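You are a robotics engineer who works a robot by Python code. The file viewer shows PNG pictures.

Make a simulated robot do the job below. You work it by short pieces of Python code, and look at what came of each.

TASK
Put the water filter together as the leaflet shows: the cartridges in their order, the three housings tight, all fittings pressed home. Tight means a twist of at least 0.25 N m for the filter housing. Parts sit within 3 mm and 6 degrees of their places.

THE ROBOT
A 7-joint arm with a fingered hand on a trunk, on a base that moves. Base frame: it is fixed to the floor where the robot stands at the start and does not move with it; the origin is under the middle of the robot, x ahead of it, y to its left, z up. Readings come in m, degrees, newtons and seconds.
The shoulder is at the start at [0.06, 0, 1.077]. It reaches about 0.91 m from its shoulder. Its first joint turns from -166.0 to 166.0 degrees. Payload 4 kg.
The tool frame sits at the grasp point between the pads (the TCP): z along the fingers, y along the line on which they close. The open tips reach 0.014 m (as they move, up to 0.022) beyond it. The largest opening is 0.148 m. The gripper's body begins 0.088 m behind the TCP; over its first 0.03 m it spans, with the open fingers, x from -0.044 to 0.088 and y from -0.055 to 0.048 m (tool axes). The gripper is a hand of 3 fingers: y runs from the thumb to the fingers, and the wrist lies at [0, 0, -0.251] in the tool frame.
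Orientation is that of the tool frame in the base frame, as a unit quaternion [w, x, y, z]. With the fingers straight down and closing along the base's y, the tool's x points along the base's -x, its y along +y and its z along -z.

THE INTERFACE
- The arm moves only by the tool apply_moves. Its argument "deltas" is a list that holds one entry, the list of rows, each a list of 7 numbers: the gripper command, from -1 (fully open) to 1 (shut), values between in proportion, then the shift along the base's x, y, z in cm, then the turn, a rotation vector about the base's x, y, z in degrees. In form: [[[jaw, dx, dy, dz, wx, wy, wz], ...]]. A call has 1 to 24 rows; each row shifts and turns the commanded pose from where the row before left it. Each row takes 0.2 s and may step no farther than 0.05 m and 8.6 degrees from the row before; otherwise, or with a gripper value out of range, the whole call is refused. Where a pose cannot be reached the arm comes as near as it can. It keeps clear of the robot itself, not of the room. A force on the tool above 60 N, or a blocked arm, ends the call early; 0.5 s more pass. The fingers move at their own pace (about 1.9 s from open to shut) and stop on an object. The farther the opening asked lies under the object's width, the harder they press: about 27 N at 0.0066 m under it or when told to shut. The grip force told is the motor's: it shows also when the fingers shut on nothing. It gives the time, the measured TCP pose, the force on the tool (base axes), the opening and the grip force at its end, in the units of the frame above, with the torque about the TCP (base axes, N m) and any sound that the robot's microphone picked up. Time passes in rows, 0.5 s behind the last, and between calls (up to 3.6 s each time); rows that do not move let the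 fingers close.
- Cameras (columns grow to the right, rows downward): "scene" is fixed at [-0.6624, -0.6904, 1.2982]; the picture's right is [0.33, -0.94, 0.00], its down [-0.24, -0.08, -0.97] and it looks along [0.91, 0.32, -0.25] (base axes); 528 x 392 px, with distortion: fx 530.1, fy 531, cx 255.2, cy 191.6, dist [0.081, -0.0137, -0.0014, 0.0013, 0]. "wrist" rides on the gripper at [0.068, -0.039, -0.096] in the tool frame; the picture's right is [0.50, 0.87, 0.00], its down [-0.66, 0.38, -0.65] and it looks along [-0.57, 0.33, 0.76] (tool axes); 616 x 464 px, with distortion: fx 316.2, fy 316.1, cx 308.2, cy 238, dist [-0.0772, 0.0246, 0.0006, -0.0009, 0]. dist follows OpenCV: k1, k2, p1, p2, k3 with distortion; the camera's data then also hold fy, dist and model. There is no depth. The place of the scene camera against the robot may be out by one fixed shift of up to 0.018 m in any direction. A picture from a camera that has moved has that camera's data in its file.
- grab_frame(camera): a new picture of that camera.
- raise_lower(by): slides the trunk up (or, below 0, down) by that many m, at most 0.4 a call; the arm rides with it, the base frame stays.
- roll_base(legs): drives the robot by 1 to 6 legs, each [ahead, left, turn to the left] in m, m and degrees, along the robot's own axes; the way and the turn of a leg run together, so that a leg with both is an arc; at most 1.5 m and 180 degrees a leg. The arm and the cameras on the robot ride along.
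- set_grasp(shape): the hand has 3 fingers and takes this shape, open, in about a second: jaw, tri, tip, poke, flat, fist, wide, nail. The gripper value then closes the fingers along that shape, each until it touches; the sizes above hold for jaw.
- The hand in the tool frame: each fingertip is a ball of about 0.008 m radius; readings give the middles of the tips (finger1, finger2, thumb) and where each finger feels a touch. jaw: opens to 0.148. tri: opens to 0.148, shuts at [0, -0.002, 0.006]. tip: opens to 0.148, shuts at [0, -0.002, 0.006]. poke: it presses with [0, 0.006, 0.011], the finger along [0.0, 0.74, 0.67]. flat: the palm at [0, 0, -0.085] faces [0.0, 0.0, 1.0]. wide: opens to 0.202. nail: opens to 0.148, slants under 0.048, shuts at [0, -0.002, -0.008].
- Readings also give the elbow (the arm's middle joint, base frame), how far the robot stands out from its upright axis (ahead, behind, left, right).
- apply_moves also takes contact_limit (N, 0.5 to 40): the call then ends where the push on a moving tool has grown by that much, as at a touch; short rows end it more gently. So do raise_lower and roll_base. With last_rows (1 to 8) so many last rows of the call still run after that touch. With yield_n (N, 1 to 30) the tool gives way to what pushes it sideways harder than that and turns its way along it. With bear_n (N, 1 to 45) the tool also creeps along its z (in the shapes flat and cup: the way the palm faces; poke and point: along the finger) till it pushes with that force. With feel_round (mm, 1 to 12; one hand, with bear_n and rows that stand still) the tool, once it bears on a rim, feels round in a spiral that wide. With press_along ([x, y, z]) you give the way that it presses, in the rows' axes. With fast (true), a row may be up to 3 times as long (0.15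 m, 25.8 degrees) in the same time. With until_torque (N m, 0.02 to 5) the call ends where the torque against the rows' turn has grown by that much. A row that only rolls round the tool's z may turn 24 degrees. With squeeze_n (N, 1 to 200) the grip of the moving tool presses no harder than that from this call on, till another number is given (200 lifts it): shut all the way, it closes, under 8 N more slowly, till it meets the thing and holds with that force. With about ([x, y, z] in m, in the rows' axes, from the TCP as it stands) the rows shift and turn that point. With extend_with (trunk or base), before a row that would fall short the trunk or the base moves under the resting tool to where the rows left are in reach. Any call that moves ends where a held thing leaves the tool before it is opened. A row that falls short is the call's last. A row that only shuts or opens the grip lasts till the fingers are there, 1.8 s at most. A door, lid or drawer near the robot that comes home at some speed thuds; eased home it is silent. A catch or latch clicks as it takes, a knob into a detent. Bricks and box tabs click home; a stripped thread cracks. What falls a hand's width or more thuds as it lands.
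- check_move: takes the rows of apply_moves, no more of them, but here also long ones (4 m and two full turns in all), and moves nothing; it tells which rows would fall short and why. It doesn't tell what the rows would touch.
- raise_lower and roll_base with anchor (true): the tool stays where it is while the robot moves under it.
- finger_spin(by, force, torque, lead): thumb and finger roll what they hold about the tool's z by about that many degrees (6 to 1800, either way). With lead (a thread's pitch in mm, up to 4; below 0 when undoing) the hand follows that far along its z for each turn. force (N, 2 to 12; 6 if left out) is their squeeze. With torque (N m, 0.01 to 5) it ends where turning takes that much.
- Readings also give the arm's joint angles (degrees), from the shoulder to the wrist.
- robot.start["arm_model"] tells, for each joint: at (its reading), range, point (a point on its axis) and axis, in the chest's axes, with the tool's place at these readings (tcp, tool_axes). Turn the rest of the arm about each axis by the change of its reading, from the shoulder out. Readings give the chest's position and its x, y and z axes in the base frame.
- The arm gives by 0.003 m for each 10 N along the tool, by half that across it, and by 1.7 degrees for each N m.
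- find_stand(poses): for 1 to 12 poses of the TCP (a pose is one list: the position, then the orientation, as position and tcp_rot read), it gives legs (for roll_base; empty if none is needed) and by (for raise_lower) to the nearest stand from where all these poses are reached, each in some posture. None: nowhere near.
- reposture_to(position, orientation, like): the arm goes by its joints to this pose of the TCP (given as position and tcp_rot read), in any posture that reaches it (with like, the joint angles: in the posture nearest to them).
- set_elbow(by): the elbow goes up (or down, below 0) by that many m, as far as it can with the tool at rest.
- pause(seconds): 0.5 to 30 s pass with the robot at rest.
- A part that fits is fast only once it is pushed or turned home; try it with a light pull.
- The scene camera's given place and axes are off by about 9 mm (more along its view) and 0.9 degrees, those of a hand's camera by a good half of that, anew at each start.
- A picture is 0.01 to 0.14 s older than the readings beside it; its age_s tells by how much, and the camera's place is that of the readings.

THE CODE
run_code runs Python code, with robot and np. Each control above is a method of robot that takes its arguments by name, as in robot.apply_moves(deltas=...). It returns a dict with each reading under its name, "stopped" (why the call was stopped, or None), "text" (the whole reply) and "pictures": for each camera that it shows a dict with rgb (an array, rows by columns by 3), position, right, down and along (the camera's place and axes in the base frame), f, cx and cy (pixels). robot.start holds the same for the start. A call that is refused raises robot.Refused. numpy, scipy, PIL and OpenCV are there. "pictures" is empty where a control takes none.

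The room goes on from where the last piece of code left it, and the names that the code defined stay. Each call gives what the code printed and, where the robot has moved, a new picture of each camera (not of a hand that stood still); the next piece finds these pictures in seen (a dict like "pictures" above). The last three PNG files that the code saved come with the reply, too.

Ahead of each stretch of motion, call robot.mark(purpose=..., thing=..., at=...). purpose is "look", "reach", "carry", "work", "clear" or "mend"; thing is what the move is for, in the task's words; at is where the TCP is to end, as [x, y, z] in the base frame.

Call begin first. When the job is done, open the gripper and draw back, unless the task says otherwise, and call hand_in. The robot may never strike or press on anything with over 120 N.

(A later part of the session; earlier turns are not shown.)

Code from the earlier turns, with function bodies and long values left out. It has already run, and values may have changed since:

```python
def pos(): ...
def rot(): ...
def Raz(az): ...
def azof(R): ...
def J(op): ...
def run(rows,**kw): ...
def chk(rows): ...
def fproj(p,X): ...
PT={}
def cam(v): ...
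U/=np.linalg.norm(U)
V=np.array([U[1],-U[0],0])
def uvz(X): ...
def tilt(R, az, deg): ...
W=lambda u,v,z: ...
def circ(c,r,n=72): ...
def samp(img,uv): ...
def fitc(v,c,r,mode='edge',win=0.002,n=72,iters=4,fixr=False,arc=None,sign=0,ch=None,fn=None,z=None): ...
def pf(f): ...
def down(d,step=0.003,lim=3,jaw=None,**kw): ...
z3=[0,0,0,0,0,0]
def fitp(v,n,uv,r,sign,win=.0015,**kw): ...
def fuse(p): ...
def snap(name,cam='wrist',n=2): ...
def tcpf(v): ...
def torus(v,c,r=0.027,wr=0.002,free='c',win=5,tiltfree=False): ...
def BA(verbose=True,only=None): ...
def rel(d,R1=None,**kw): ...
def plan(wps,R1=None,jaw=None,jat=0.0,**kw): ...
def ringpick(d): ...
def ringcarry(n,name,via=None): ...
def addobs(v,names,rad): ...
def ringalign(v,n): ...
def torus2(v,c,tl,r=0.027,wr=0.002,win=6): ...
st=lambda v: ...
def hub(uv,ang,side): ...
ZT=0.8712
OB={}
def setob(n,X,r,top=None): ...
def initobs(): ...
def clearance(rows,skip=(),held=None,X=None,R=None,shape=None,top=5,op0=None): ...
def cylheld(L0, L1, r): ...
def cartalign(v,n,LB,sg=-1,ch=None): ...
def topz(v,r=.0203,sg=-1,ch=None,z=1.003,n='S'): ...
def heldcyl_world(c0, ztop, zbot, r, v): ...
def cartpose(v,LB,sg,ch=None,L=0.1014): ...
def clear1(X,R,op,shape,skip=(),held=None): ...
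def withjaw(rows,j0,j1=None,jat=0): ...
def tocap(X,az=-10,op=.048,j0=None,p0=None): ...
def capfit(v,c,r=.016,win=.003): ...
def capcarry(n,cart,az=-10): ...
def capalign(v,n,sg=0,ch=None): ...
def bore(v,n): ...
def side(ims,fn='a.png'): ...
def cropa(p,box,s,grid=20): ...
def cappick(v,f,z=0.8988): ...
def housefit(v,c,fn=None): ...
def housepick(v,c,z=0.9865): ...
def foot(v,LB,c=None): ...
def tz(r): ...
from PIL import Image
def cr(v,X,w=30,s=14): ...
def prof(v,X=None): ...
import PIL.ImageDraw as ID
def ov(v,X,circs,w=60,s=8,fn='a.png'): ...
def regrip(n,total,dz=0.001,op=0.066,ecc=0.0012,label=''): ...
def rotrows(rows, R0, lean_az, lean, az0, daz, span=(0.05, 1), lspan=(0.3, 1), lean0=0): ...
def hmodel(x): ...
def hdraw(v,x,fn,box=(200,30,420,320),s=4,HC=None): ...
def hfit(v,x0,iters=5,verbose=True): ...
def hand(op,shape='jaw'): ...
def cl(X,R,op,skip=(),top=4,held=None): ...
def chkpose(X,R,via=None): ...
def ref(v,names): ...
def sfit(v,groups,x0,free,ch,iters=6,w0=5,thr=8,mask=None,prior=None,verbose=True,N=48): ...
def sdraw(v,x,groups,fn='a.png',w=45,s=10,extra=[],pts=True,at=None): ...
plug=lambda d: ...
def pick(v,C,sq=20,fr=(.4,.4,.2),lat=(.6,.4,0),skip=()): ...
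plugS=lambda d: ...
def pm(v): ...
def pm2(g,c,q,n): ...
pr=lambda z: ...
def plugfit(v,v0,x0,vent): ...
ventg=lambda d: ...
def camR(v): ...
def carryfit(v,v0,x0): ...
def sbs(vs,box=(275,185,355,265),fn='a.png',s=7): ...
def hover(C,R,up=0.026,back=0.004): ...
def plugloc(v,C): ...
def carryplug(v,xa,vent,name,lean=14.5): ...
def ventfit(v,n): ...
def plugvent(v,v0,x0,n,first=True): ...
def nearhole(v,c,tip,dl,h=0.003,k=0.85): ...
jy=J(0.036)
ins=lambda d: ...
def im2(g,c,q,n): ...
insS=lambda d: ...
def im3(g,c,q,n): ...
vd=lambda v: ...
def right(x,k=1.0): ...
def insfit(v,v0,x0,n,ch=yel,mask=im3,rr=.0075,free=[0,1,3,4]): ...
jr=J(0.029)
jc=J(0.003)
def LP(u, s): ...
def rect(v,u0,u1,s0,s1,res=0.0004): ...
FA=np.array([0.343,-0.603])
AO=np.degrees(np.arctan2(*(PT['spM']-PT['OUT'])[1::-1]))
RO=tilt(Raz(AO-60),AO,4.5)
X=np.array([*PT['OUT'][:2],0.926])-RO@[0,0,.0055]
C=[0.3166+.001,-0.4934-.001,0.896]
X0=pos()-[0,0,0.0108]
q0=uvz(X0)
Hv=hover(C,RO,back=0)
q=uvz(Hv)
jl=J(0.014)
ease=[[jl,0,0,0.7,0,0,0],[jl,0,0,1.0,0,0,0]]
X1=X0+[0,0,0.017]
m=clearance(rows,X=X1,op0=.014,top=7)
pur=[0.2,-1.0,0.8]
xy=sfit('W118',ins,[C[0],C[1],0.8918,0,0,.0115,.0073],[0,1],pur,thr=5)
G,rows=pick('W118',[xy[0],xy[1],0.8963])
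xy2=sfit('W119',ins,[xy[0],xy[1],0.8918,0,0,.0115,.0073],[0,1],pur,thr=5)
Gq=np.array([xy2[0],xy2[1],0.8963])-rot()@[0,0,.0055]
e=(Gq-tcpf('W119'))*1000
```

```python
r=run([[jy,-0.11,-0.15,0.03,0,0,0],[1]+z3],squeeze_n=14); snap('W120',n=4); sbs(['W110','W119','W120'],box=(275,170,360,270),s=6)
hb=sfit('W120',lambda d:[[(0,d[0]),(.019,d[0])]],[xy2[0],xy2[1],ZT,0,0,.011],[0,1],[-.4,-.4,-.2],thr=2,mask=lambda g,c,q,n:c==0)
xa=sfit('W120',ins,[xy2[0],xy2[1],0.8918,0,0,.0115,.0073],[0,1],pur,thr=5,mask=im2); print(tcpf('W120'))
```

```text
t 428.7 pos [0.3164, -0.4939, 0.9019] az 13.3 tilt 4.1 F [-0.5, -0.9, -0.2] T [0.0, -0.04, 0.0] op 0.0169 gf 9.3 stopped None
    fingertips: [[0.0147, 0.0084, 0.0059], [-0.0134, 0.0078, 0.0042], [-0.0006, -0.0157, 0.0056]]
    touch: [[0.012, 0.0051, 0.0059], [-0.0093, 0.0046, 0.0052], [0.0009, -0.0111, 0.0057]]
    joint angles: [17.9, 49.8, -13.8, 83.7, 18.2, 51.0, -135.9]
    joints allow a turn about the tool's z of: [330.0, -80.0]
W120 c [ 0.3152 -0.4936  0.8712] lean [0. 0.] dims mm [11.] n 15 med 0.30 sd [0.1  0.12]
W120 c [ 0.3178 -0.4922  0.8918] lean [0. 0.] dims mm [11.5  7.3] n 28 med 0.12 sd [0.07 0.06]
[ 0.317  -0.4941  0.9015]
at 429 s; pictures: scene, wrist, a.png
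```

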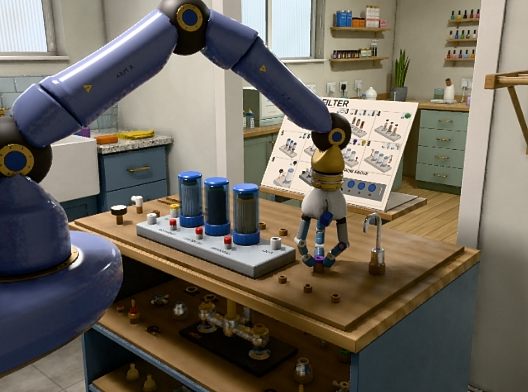

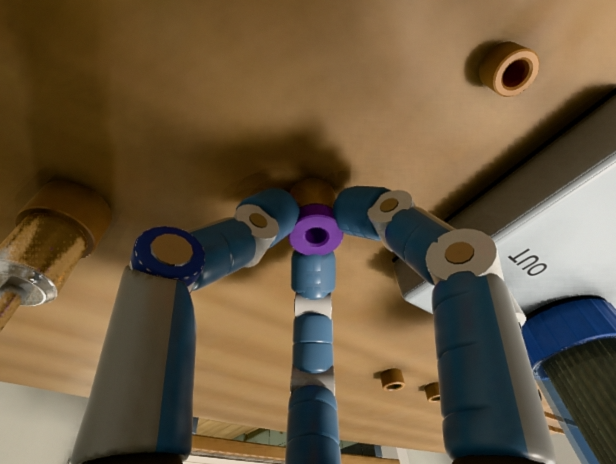

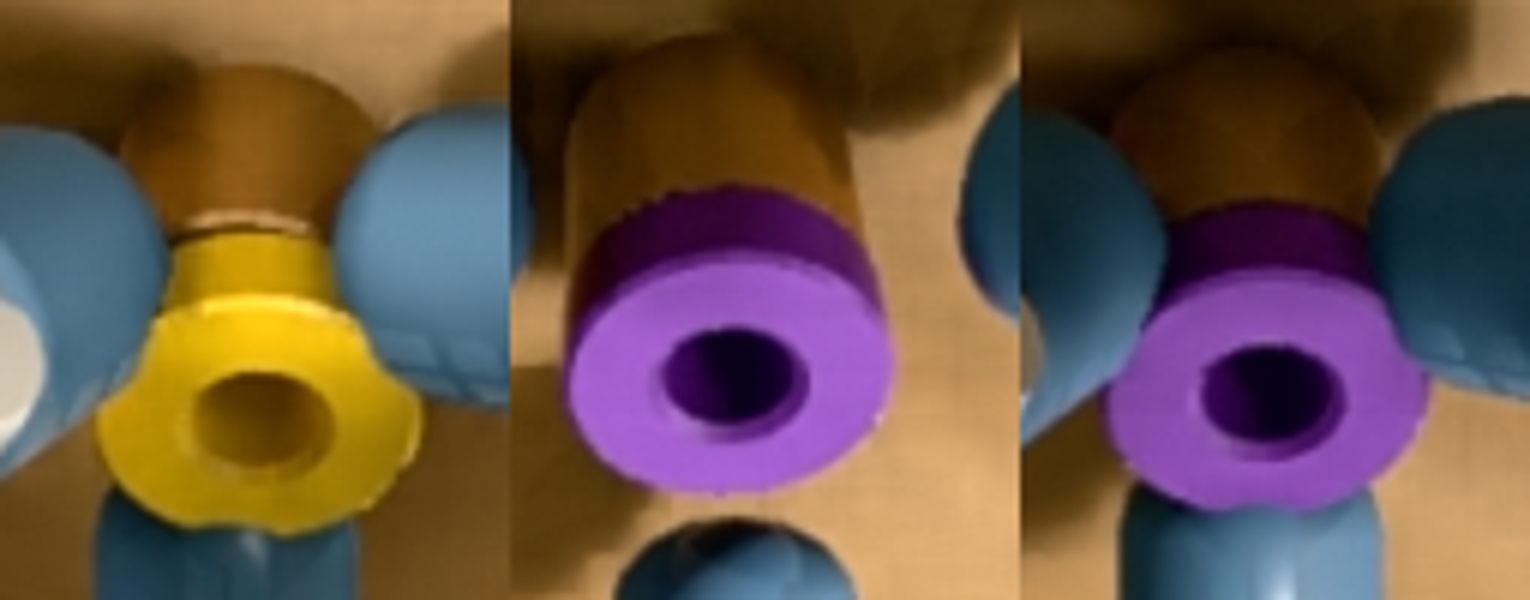

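```python
OB.pop('purple',None)
t=tcpf('W120'); off=xa[:3]-t; X0=pos(); print(off)
Hv=np.array([*PT['OUT'][:2],0.9227+0.025])+[0.0008,0.0002,0]-off
lift=[[1,0,0,0.5,0,0,0],[1,0,0,1.0,0,0,0],[1,0,0,1.4,0,0,0]]; X1=X0+[0,0,0.029]
rows=lift+withjaw(plan([X1+[0.001,0.004,0.034],Hv-U*0.025+[0,0,0.008],Hv],p0=X1,v=0.03,rad=0.025),1); print(len(rows),chk(rows))
held=np.r_[heldcyl_world(xa[:2],xa[2]+.007,xa[2],0.0115,'W120'),heldcyl_world(xa[:2],xa[2],xa[2]-.02,0.007,'W120')]
clearance(rows[3:],held=held,X=X1)
robot.mark(purpose='carry',thing='purple insert',at=(Hv-[0,0,0.025]).tolist())
r=run(rows)
snap('W121',n=4); print(tcpf('W121'),Hv)
xf,c,tip=insfit('W121','W120',np.array([*xa[:7],.0188,.0066]),'OUT',ch=pur,free=[0,1,3,4,7])
```

```text
[ 0.0008  0.0019 -0.0097]
8 every row is in reach
clearance mm: OUT 5 (held, row 5), spout5 22 (thprox, row 1), orange 25 (palm, row 5), plate 26 (held, row 5), spout4 26 (thprox, row 1)
t 430.8 pos [0.3381, -0.401, 0.9556] az 13.8 tilt 4.0 F [-0.4, -0.1, -0.2] T [-0.02, 0.01, -0.03] op 0.0177 gf 11.3 stopped None
    fingertips: [[0.0165, 0.0076, 0.0064], [-0.0134, 0.0078, 0.0042], [-0.0006, -0.0157, 0.0056]]
    touch: [[0.0122, 0.0051, 0.0059], [-0.0076, 0.0047, 0.0049], [0.0012, -0.0113, 0.0054]]
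    joint angles: [7.1, 36.6, -14.7, 97.6, 16.4, 49.4, -127.4]
    joints allow a turn about the tool's z of: [330.0, -100.0]
[ 0.3379 -0.401   0.9561] [ 0.3364 -0.4005  0.9574]
W121 c [ 0.3388 -0.3989  0.9463] lean [ 0.2 -0.9] dims mm [11.5   7.3  18.35  6.6 ] n 38 med 0.07 sd [0.09 0.05 0.09 0.24 0.16]
hole c [ 0.336  -0.3996  0.9227] r 7.50 n 10 rms 0.18 uv [311.6 189.8] [-0.4 -0.9  0. ]
hole-tip [-2.76 -1.02 -5.27]
at 431 s; pictures: scene, wrist, a.png
```

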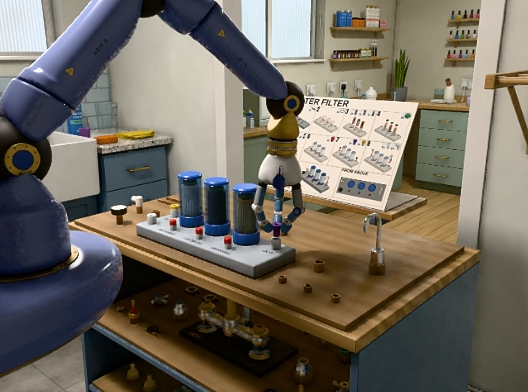

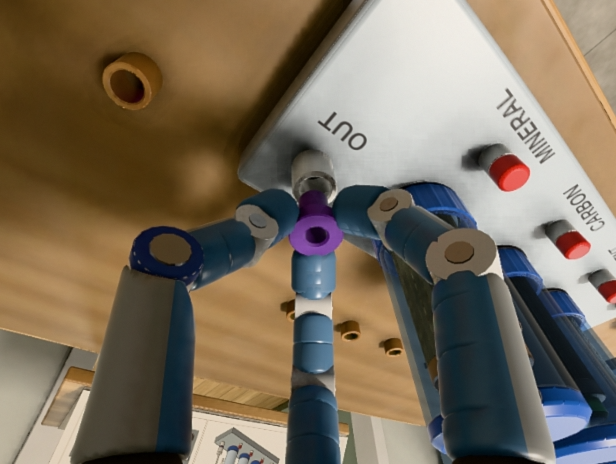

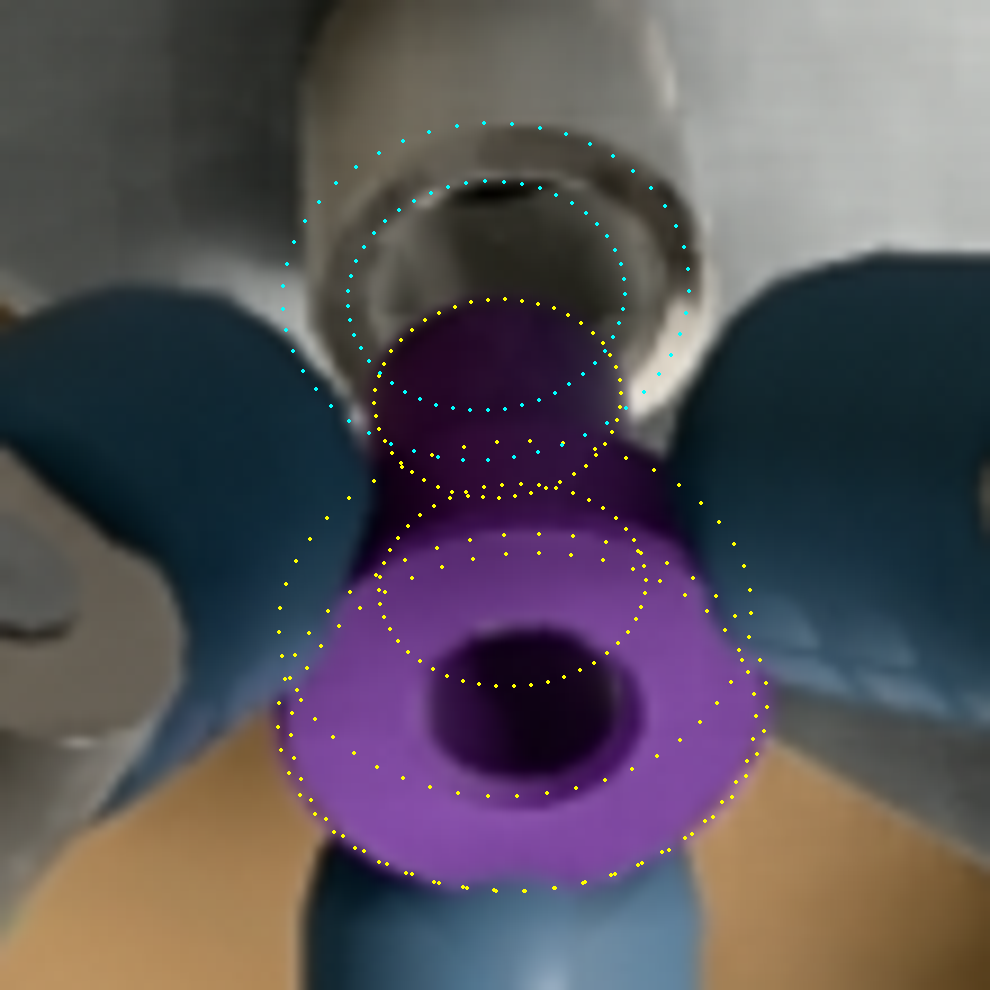

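```python
def sockfit(v,n,c,ro=.0109,h=.0207):
    # sideways place from the socket's two flanks, any polarity
    p=cam(v); img=p['f32'].astype(float); dv=c[:2]-p['position'][:2]; dv/=np.linalg.norm(dv); sd=np.array([-dv[1],dv[0],0]); out=[]
    for sg in (-1,1):
        s=np.linspace(ro-.003,ro+.003,61); prof=0
        for z in np.linspace(-h+.003,-.002,12):
            X=c+[0,0,z]+sg*s[:,None]*sd; q=fproj(p,X); prof=prof+np.stack([samp(img[...,k],q) for k in range(3)],-1)
        g=np.linalg.norm(prof[6:]-prof[:-6],axis=1); k=g.argmax(); out.append(sg*s[k+3])
    print('flanks mm',np.round(np.array(out)*1000,2)); return c+sd*np.mean(out)
c2=sockfit('W121','OUT',c); print(c2,(c2-tip)*1000)
r=run([[1,-0.16,0.01,-0.12,0,0,0],[1,-0.05,0,-0.15,0,0,0]])
snap('W122',n=4); xf,c,tip=insfit('W122','W121',xf,'OUT',ch=pur); c2=sockfit('W122','OUT',c); print(c2,(c2-tip)*1000)
sdraw('W122',xf,insS,w=55,s=9,at=xf[:3]-[0,0,.01],extra=[(c2,.0075),(c2,.011),(c2-[0,0,.0207],.011)],pts=False)
```

```text
flanks mm [-9.8 11.7]
[ 0.3357 -0.3987  0.9227] [-3.0729 -0.1212 -5.274 ]
t 431.7 pos [0.3334, -0.4002, 0.9552] az 13.8 tilt 4.1 F [0.5, -0.1, 0.5] T [-0.01, -0.01, -0.03] op 0.0171 gf 14.2 stopped None
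    fingertips: [[0.0149, 0.0081, 0.0066], [-0.0134, 0.0078, 0.0042], [-0.0006, -0.0157, 0.0056]]
    touch: [[0.0121, 0.0049, 0.0057], [-0.0074, 0.0048, 0.0043], [0.0014, -0.0105, 0.0058]]
    joint angles: [7.4, 36.6, -14.6, 98.1, 16.5, 49.0, -127.8]
    joints allow a turn about the tool's z of: [330.0, -100.0]
W122 c [ 0.3348 -0.3989  0.9449] lean [ 0.7 -2.3] dims mm [11.5   7.3  18.35  6.6 ] n 38 med 0.10 sd [0.05 0.05 0.09 0.24]
hole c [ 0.3379 -0.3972  0.9227] r 7.50 n 25 rms 0.13 uv [313.  202.2] [1.6 1.5 0. ]
hole-tip [ 3.37  0.96 -3.87]
flanks mm [-11.2  11.2]
[ 0.3379 -0.3972  0.9227] [ 3.3734  0.9557 -3.8656]
at 432 s; pictures: scene, wrist, a.png
```

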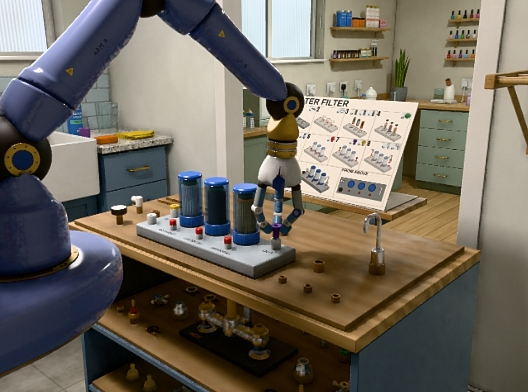

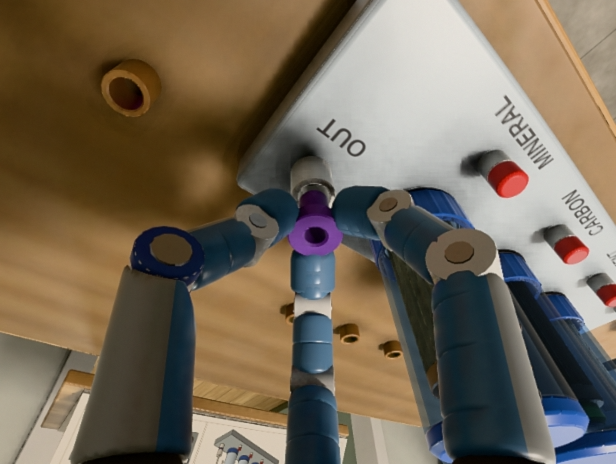

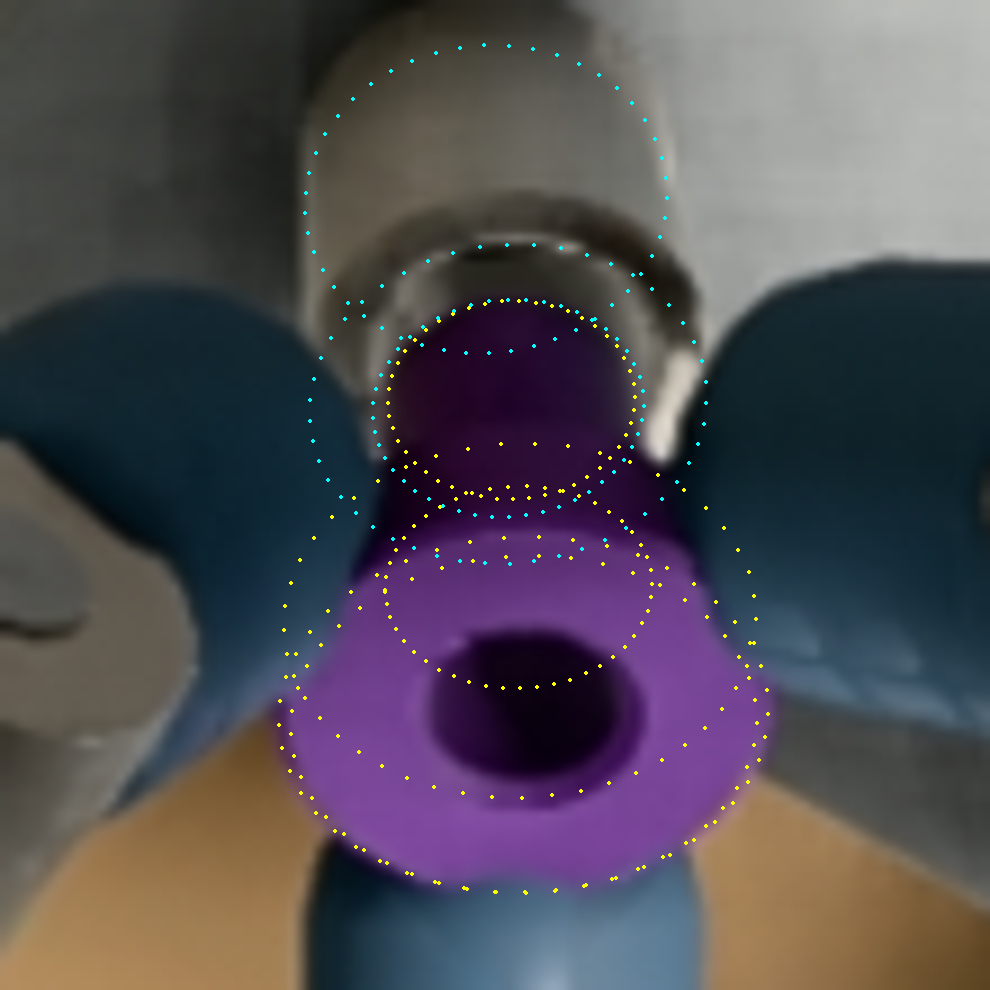

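```python
az=azof(rot())+180
a=fitc('W122',[0.3344,-0.3981,0.9227],.0075,win=.0012,sign=1,fixr=True,arc=(az-65,az+65)); print(pf(a))
c2=sockfit('W122','OUT',a['c']); print(c2,(c2-tip)*1000)
sdraw('W122',xf,insS,w=55,s=9,at=xf[:3]-[0,0,.015],extra=[(c2,.0075),(c2,.011),(c2-[0,0,.0207],.011)],pts=False)
```

```text
c [ 0.3346 -0.3983  0.9227] r 7.50 n 14 rms 0.13 uv [312.6 196.6]
flanks mm [-10.9  10.6]
[ 0.3347 -0.3984  0.9227] [ 0.1235 -0.2626 -3.8872]
at 432 s; pictures: a.png
```

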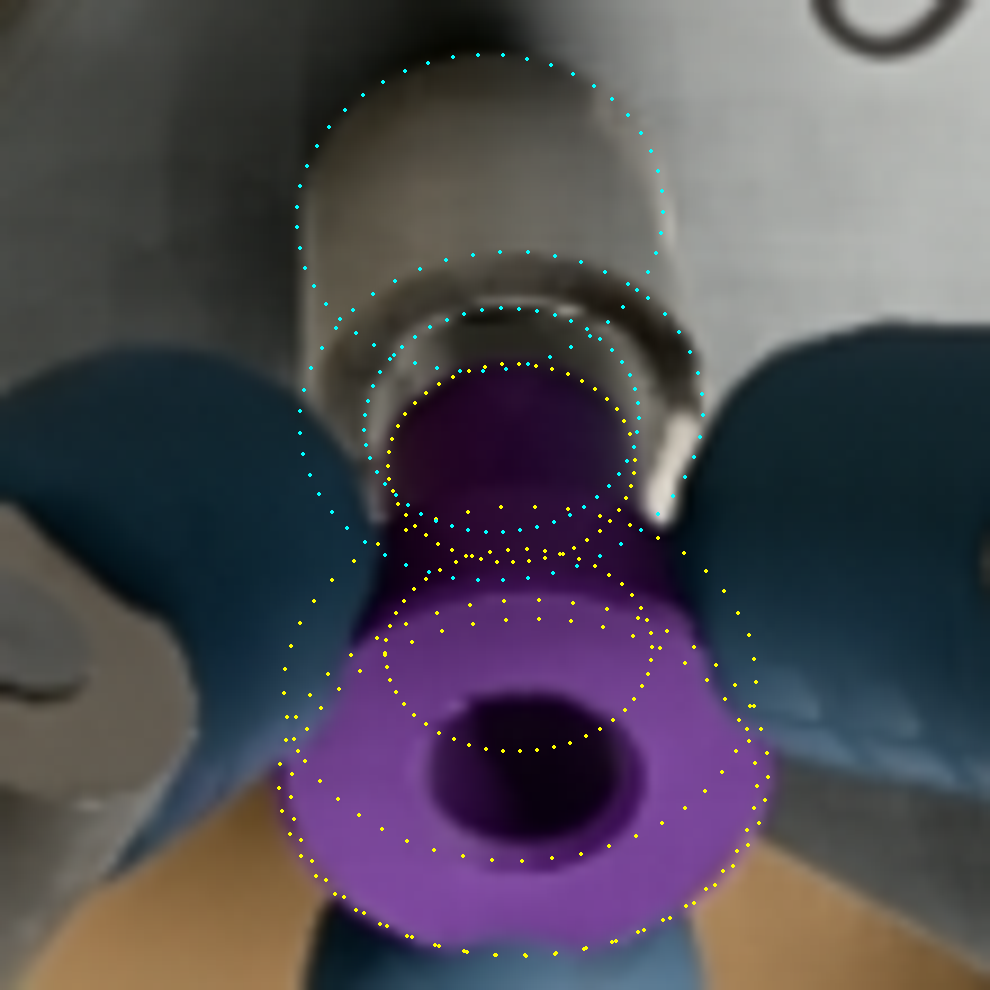

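```python
robot.mark(purpose='work',thing='purple insert',at=(pos()+[0,0,-.0222]).tolist())
z0=tcpf('W122')[2]; w=right(xf,0.5)
rows=[[1,0.01,-0.02,-0.12,*w.tolist()]]+[[1,0,0,-0.2,0,0,0]]*2+[[1,0,0,-0.3,0,0,0]]*7
r=run(rows,contact_limit=4,about=(tip-tcpf('W122')).tolist())
snap('W123',n=4); print('down',(z0-tcpf('W123')[2])*1000); sbs(['W120','W122','W123'],box=(275,170,360,270),s=6)
```

```text
t 434.3 pos [0.3348, -0.4006, 0.933] az 13.7 tilt 3.1 F [0.8, 0.7, 1.7] T [0.0, 0.01, 0.01] op 0.0172 gf 13.7 stopped stopped in row 10: the force on the tool changed by as much as was asked; the commanded pose now lies on the row's line, as far along as the tool got
    fingertips: [[0.0149, 0.0081, 0.0066], [-0.0134, 0.0078, 0.0042], [-0.0006, -0.0157, 0.0056]]
    touch: [[0.0114, 0.0048, 0.0057], [-0.0091, 0.0052, 0.005], [0.0008, -0.0112, 0.0058]]
    joint angles: [6.1, 38.3, -15.6, 100.0, 18.2, 44.5, -129.0]
    joints allow a turn about the tool's z of: [330.0, -100.0]
    stopped in row 10: the force on the tool changed by as much as was asked; the commanded pose now lies on the row's line, as far along as the tool got
down 21.369307739133703
at 434 s; pictures: scene, wrist, a.png
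```

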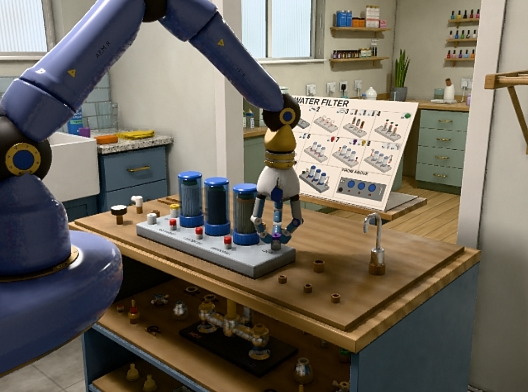

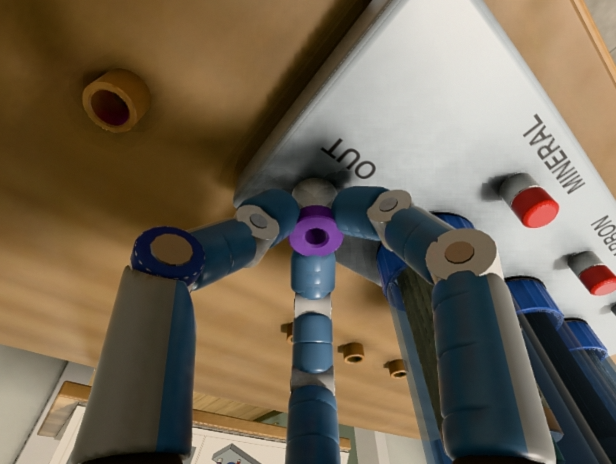

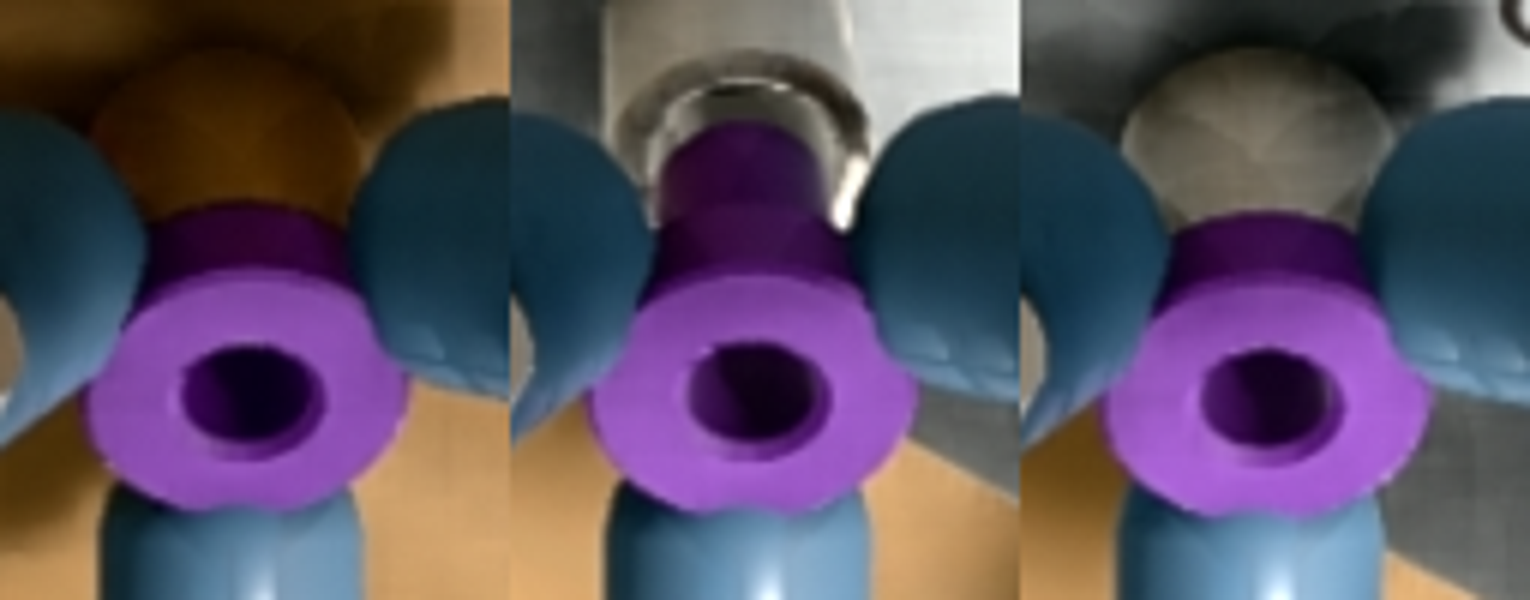

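```python
xg=carryfit('W123','W122',xf); t=tcpf('W123')
Gp=np.array([xg[0],xg[1],0.9300+0.0095+0.0035])-rot()@[0,0,.0055]; d=(Gp-t)*100; print(d)
rows=[[jr]+z3,[jr,0,0,d[2]*.55,0,0,0],[jr,d[0],d[1],d[2]*.45+.05,0,0,0],[jc]+z3]
r=run(rows)
snap('W124',n=4)
if r['opening']<0.009: r=run([[jc,0,0,0,0,0,0]]*7,bear_n=28,press_along=[0,0,-1])
snap('W125',n=4); sbs(['W124','W125'],box=(275,160,360,260),s=7)
```

```text
[0.0758 0.1396 1.5276]
t 437.5 pos [0.3372, -0.3993, 0.9488] az 13.7 tilt 3.1 F [0.8, -0.1, -0.2] T [0.03, 0.02, -0.04] op 0.0042 gf 0.1 stopped None
    fingertips: [[0.0064, 0.0033, 0.0046], [-0.0056, 0.0036, 0.0045], [-0.0005, -0.0062, 0.0035]]
    joint angles: [5.7, 36.6, -15.9, 99.5, 17.4, 46.6, -128.2]
    joints allow a turn about the tool's z of: [330.0, -100.0]
t 439.4 pos [0.3364, -0.4011, 0.9459] az 13.6 tilt 2.9 F [-1.9, -3.1, 29.3] T [-0.14, 0.08, 0.02] op 0.0025 gf 0.0 stopped None
    mean force: [-0.66, -1.48, 22.21]
    fingertips: [[0.0065, 0.0054, 0.0064], [-0.0084, 0.0044, 0.0063], [-0.0004, -0.0072, 0.0057]]
    touch: [[0.0058, 0.0021, 0.0121], [-0.0069, 0.002, 0.0136], [0.0045, -0.0078, 0.0141]]
    joint angles: [5.8, 37.1, -15.8, 99.4, 17.3, 45.8, -128.0]
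    joints allow a turn about the tool's z of: [330.0, -100.0]
at 439 s; pictures: scene, wrist, a.png
```

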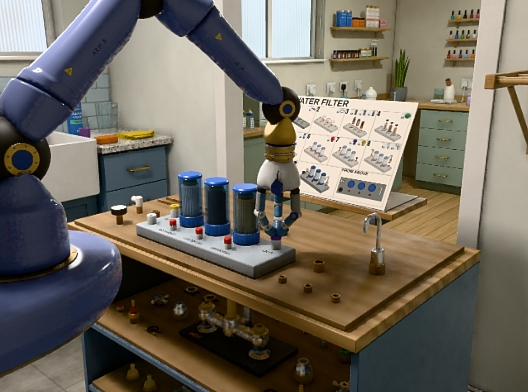

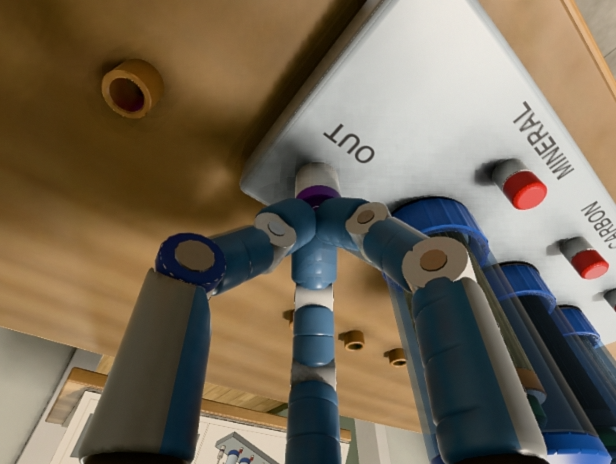

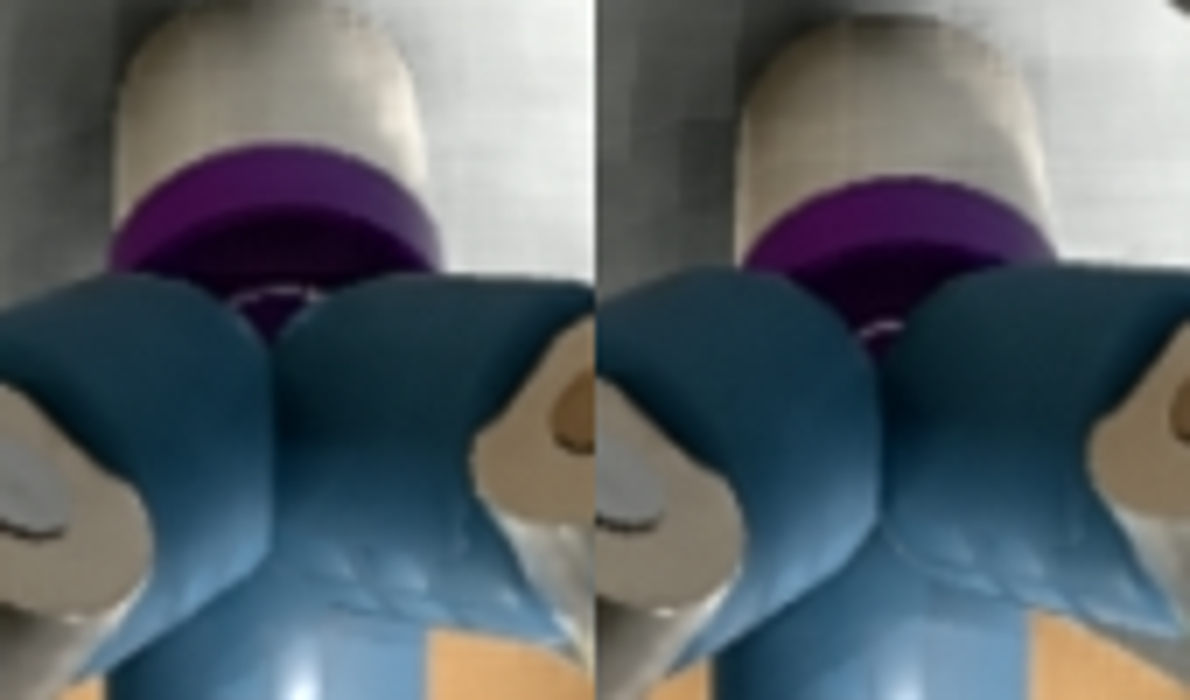

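```python
snap('S74','scene',8)
Xf=np.array([0.335,-0.600,0.935])
ims=[cr(v,Xf,w,s).resize((600,600)) for v,w,s in (('W88',110,3),('W102',130,3),('W103',130,3),('W118',130,3),('W120',130,3),('S74',45,7))]
im=Image.new('RGB',(1800,1200))
for i,a in enumerate(ims): im.paste(a,(600*(i%3),600*(i//3)))
im.save('a.png')
```

```text
at 439 s; pictures: a.png
```

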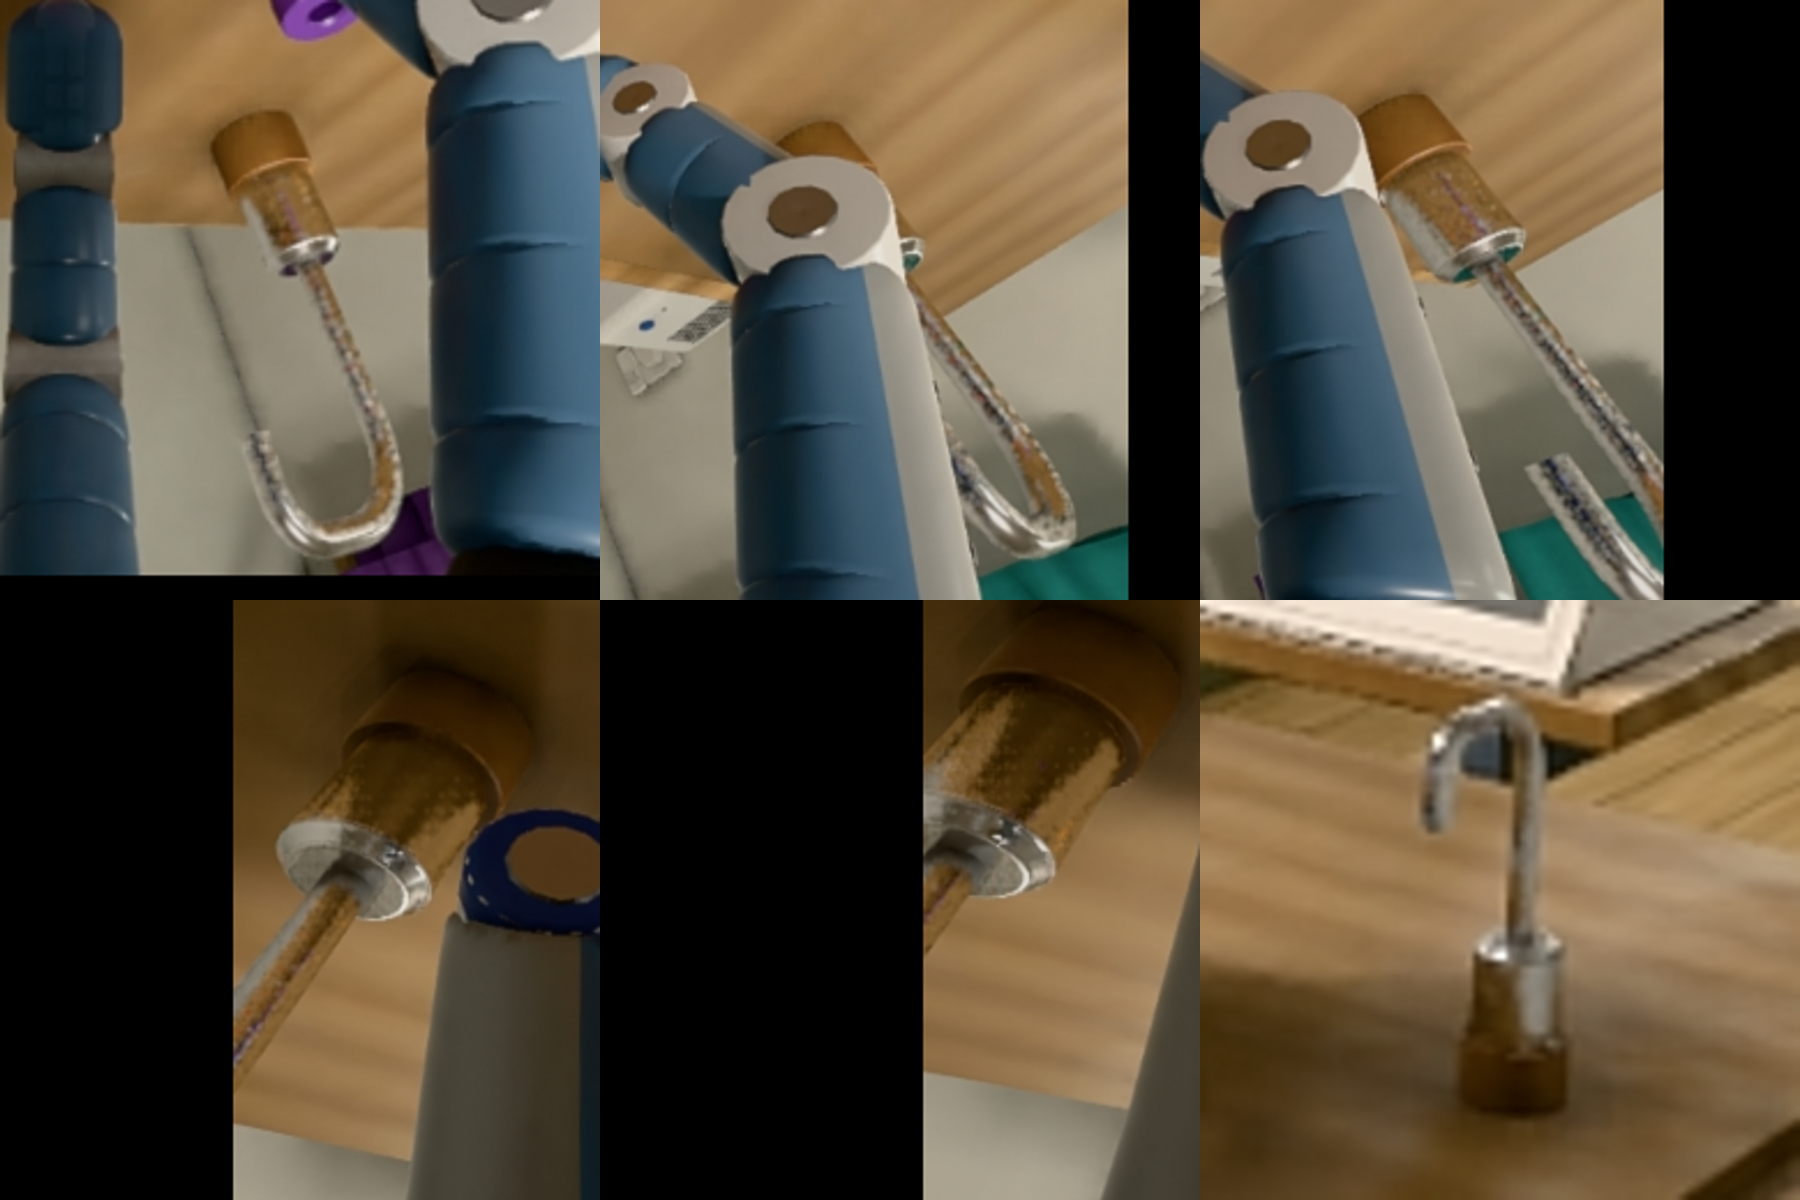

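```python
FM=dict(c=np.array([0.343,-0.603]),rh=.0165,zh=0.889,rb=.014,zb=0.9175,zt=0.920,rt=.0045,zc=0.975,R=.0235,ze=0.966,az=156.3)
def fline(F):
    d=np.array([np.cos(np.radians(F['az'])),np.sin(np.radians(F['az'])),0]); c=np.array([*F['c'],0]); Z=np.array([0,0,1.])
    P=[c+Z*z for z in np.linspace(F['zt'],F['zc'],12)]+[c+Z*F['zc']+d*F['R']*(1-np.cos(a))+Z*F['R']*np.sin(a) for a in np.linspace(0,np.pi,16)[1:]]+[c+d*2*F['R']+Z*z for z in np.linspace(F['zc'],F['ze'],4)[1:]]
    return np.array(P)
def fdraw(v,F,X,w,s,T=lambda P:P):
    p=cam(v); uv=fproj(p,np.array(X)); x0,y0=int(uv[0]),int(uv[1]); im=cr(v,X,w,s); d=ID.Draw(im)
    def dot(u,col,r=1.3): a,b=(u[0]-(x0-w)+.5)*s,(u[1]-(y0-w)+.5)*s; d.ellipse((a-r,b-r,a+r,b+r),fill=col)
    for z,r_,col in ((ZT,F['rh'],'cyan'),(F['zh'],F['rh'],'cyan'),(F['zb'],F['rb'],'yellow'),(F['zt'],F['rb']-.003,'yellow')):
        for u in fproj(p,T(circ([*F['c'],z],r_,40))): dot(u,col)
    L=T(fline(F)); tg=np.gradient(L,axis=0); sd=np.cross(tg,L-p['position']); sd/=np.linalg.norm(sd,axis=1)[:,None]
    for sg in (-1,1):
        for u in fproj(p,L+sg*F['rt']*sd): dot(u,'red')
    return im
def fall():
    ims=[fdraw(v,FM,X,w,s).resize((800,800)) for v,X,w,s in (('W88',[.33,-.6,.942],100,4),('W103',[.33,-.6,.93],133,3),('W118',[.343,-.603,.905],80,5),('S74',[.33,-.6,.935],40,10))]
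    im=Image.new('RGB',(1600,1600))
    for i,a in enumerate(ims): im.paste(a,(800*(i%2),800*(i//2)))
    im.save('a.png')
fall()
```

```text
at 439 s; pictures: a.png
```

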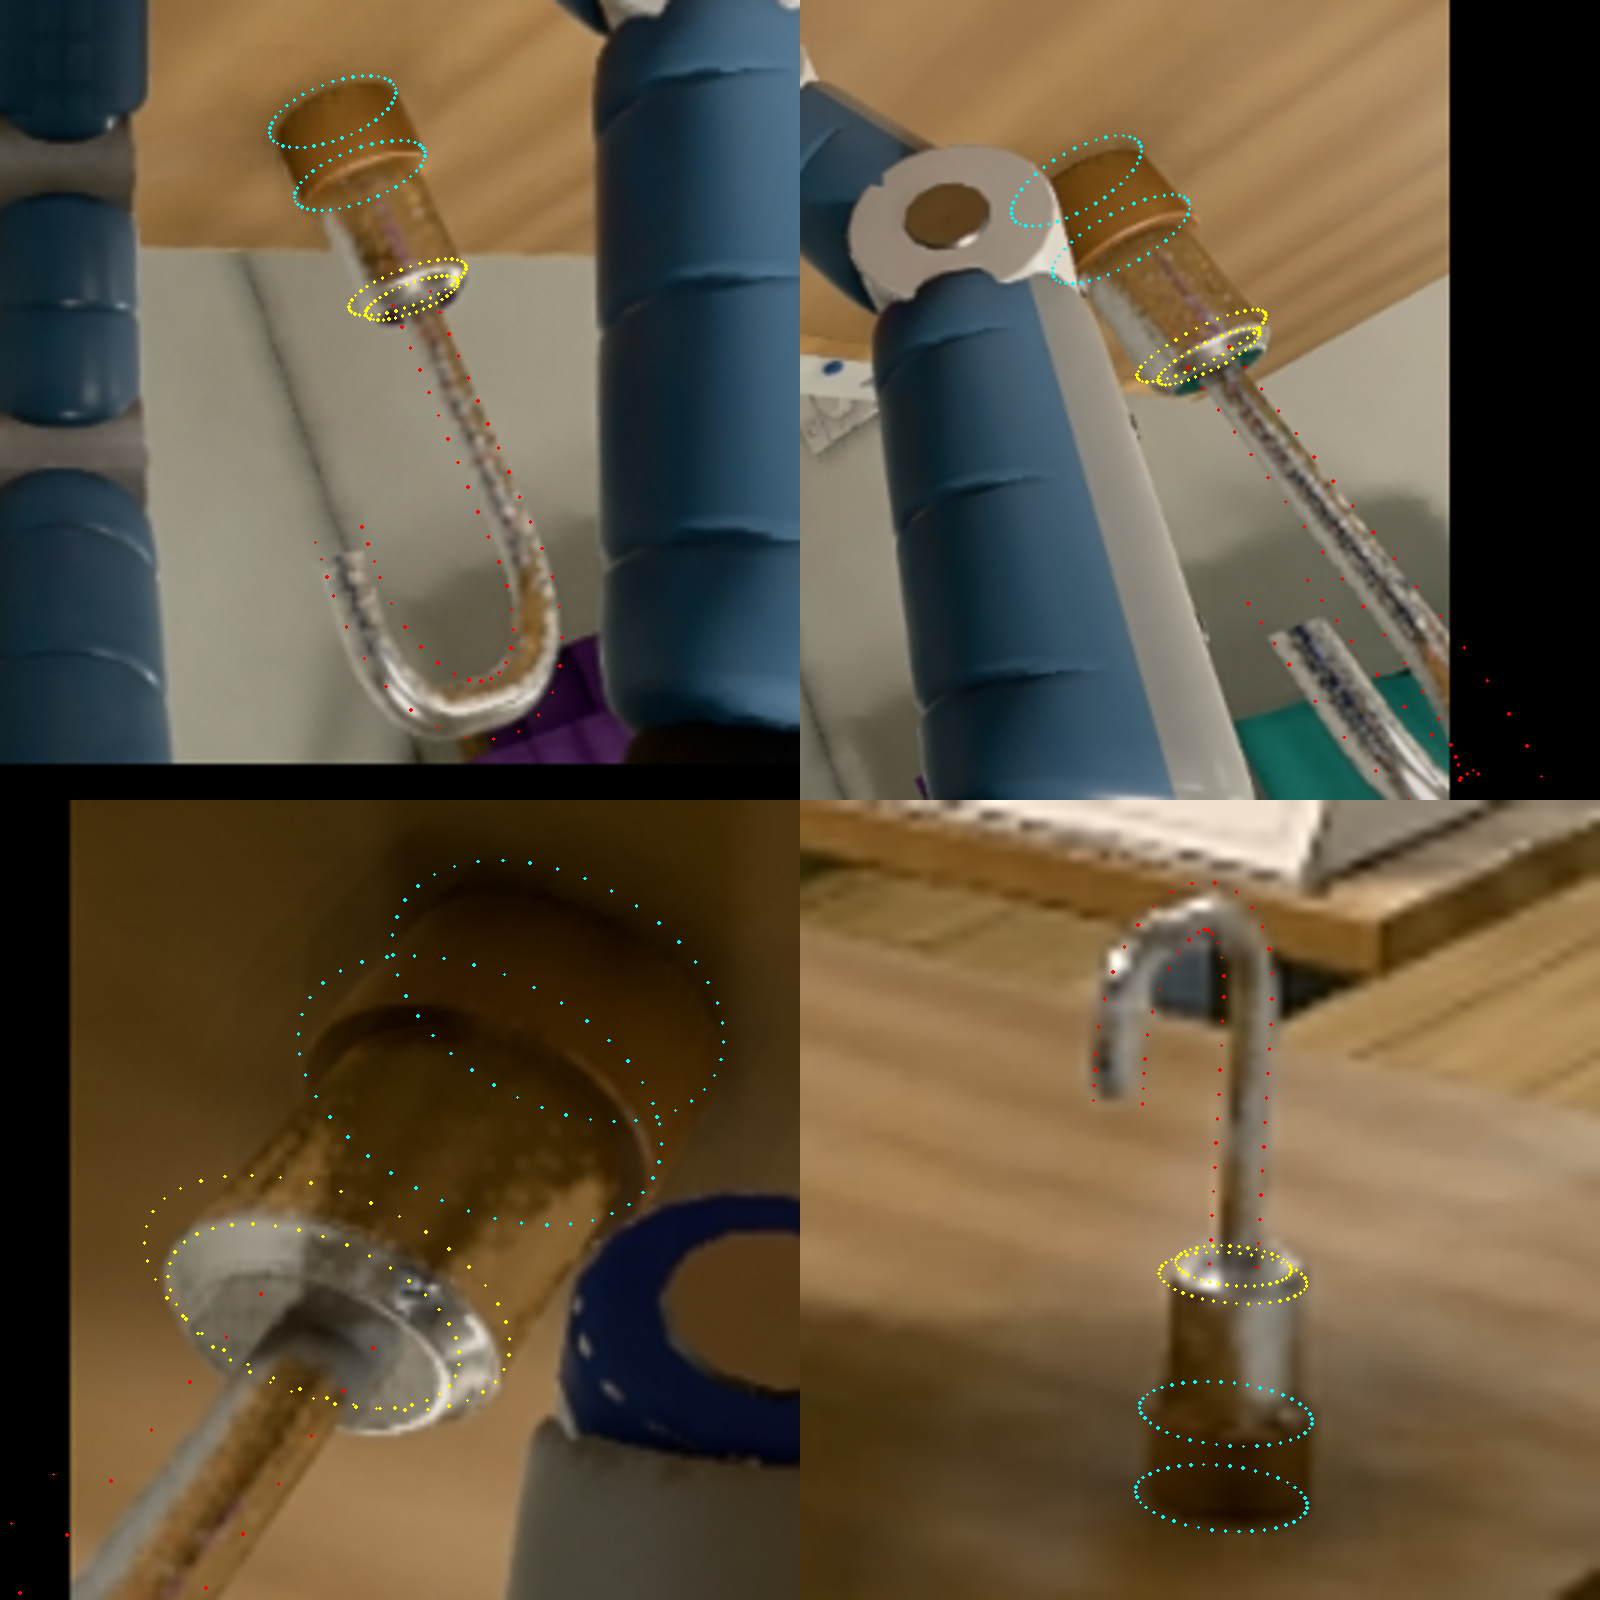

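```python
FM.update(c=np.array([0.3438,-0.6042]),rh=.0157,zh=0.8905,rb=.013,zb=0.9185,zt=0.9212,rt=.0038,zc=0.979,R=.024,ze=0.969,az=156.3,rc=.016)
def fline(F):
    d=np.array([np.cos(np.radians(F['az'])),np.sin(np.radians(F['az'])),0]); c=np.array([*F['c'],0]); Z=np.array([0,0,1.]); rc=F['rc']
    P=[c+Z*z for z in np.linspace(F['zt'],F['zc'],12)]+[c+Z*F['zc']+d*rc*(1-np.cos(a))+Z*rc*np.sin(a) for a in np.linspace(0,np.pi/2,8)[1:]]+[c+d*F['R']+Z*(F['zc']+rc)]+[c+Z*F['zc']+d*(2*F['R']-rc-rc*np.cos(a))+Z*rc*np.sin(a) for a in np.linspace(np.pi/2,np.pi,8)]+[c+d*2*F['R']+Z*z for z in np.linspace(F['zc'],F['ze'],4)[1:]]
    return np.array(P)
fall()
```

```text
at 439 s; pictures: a.png
```

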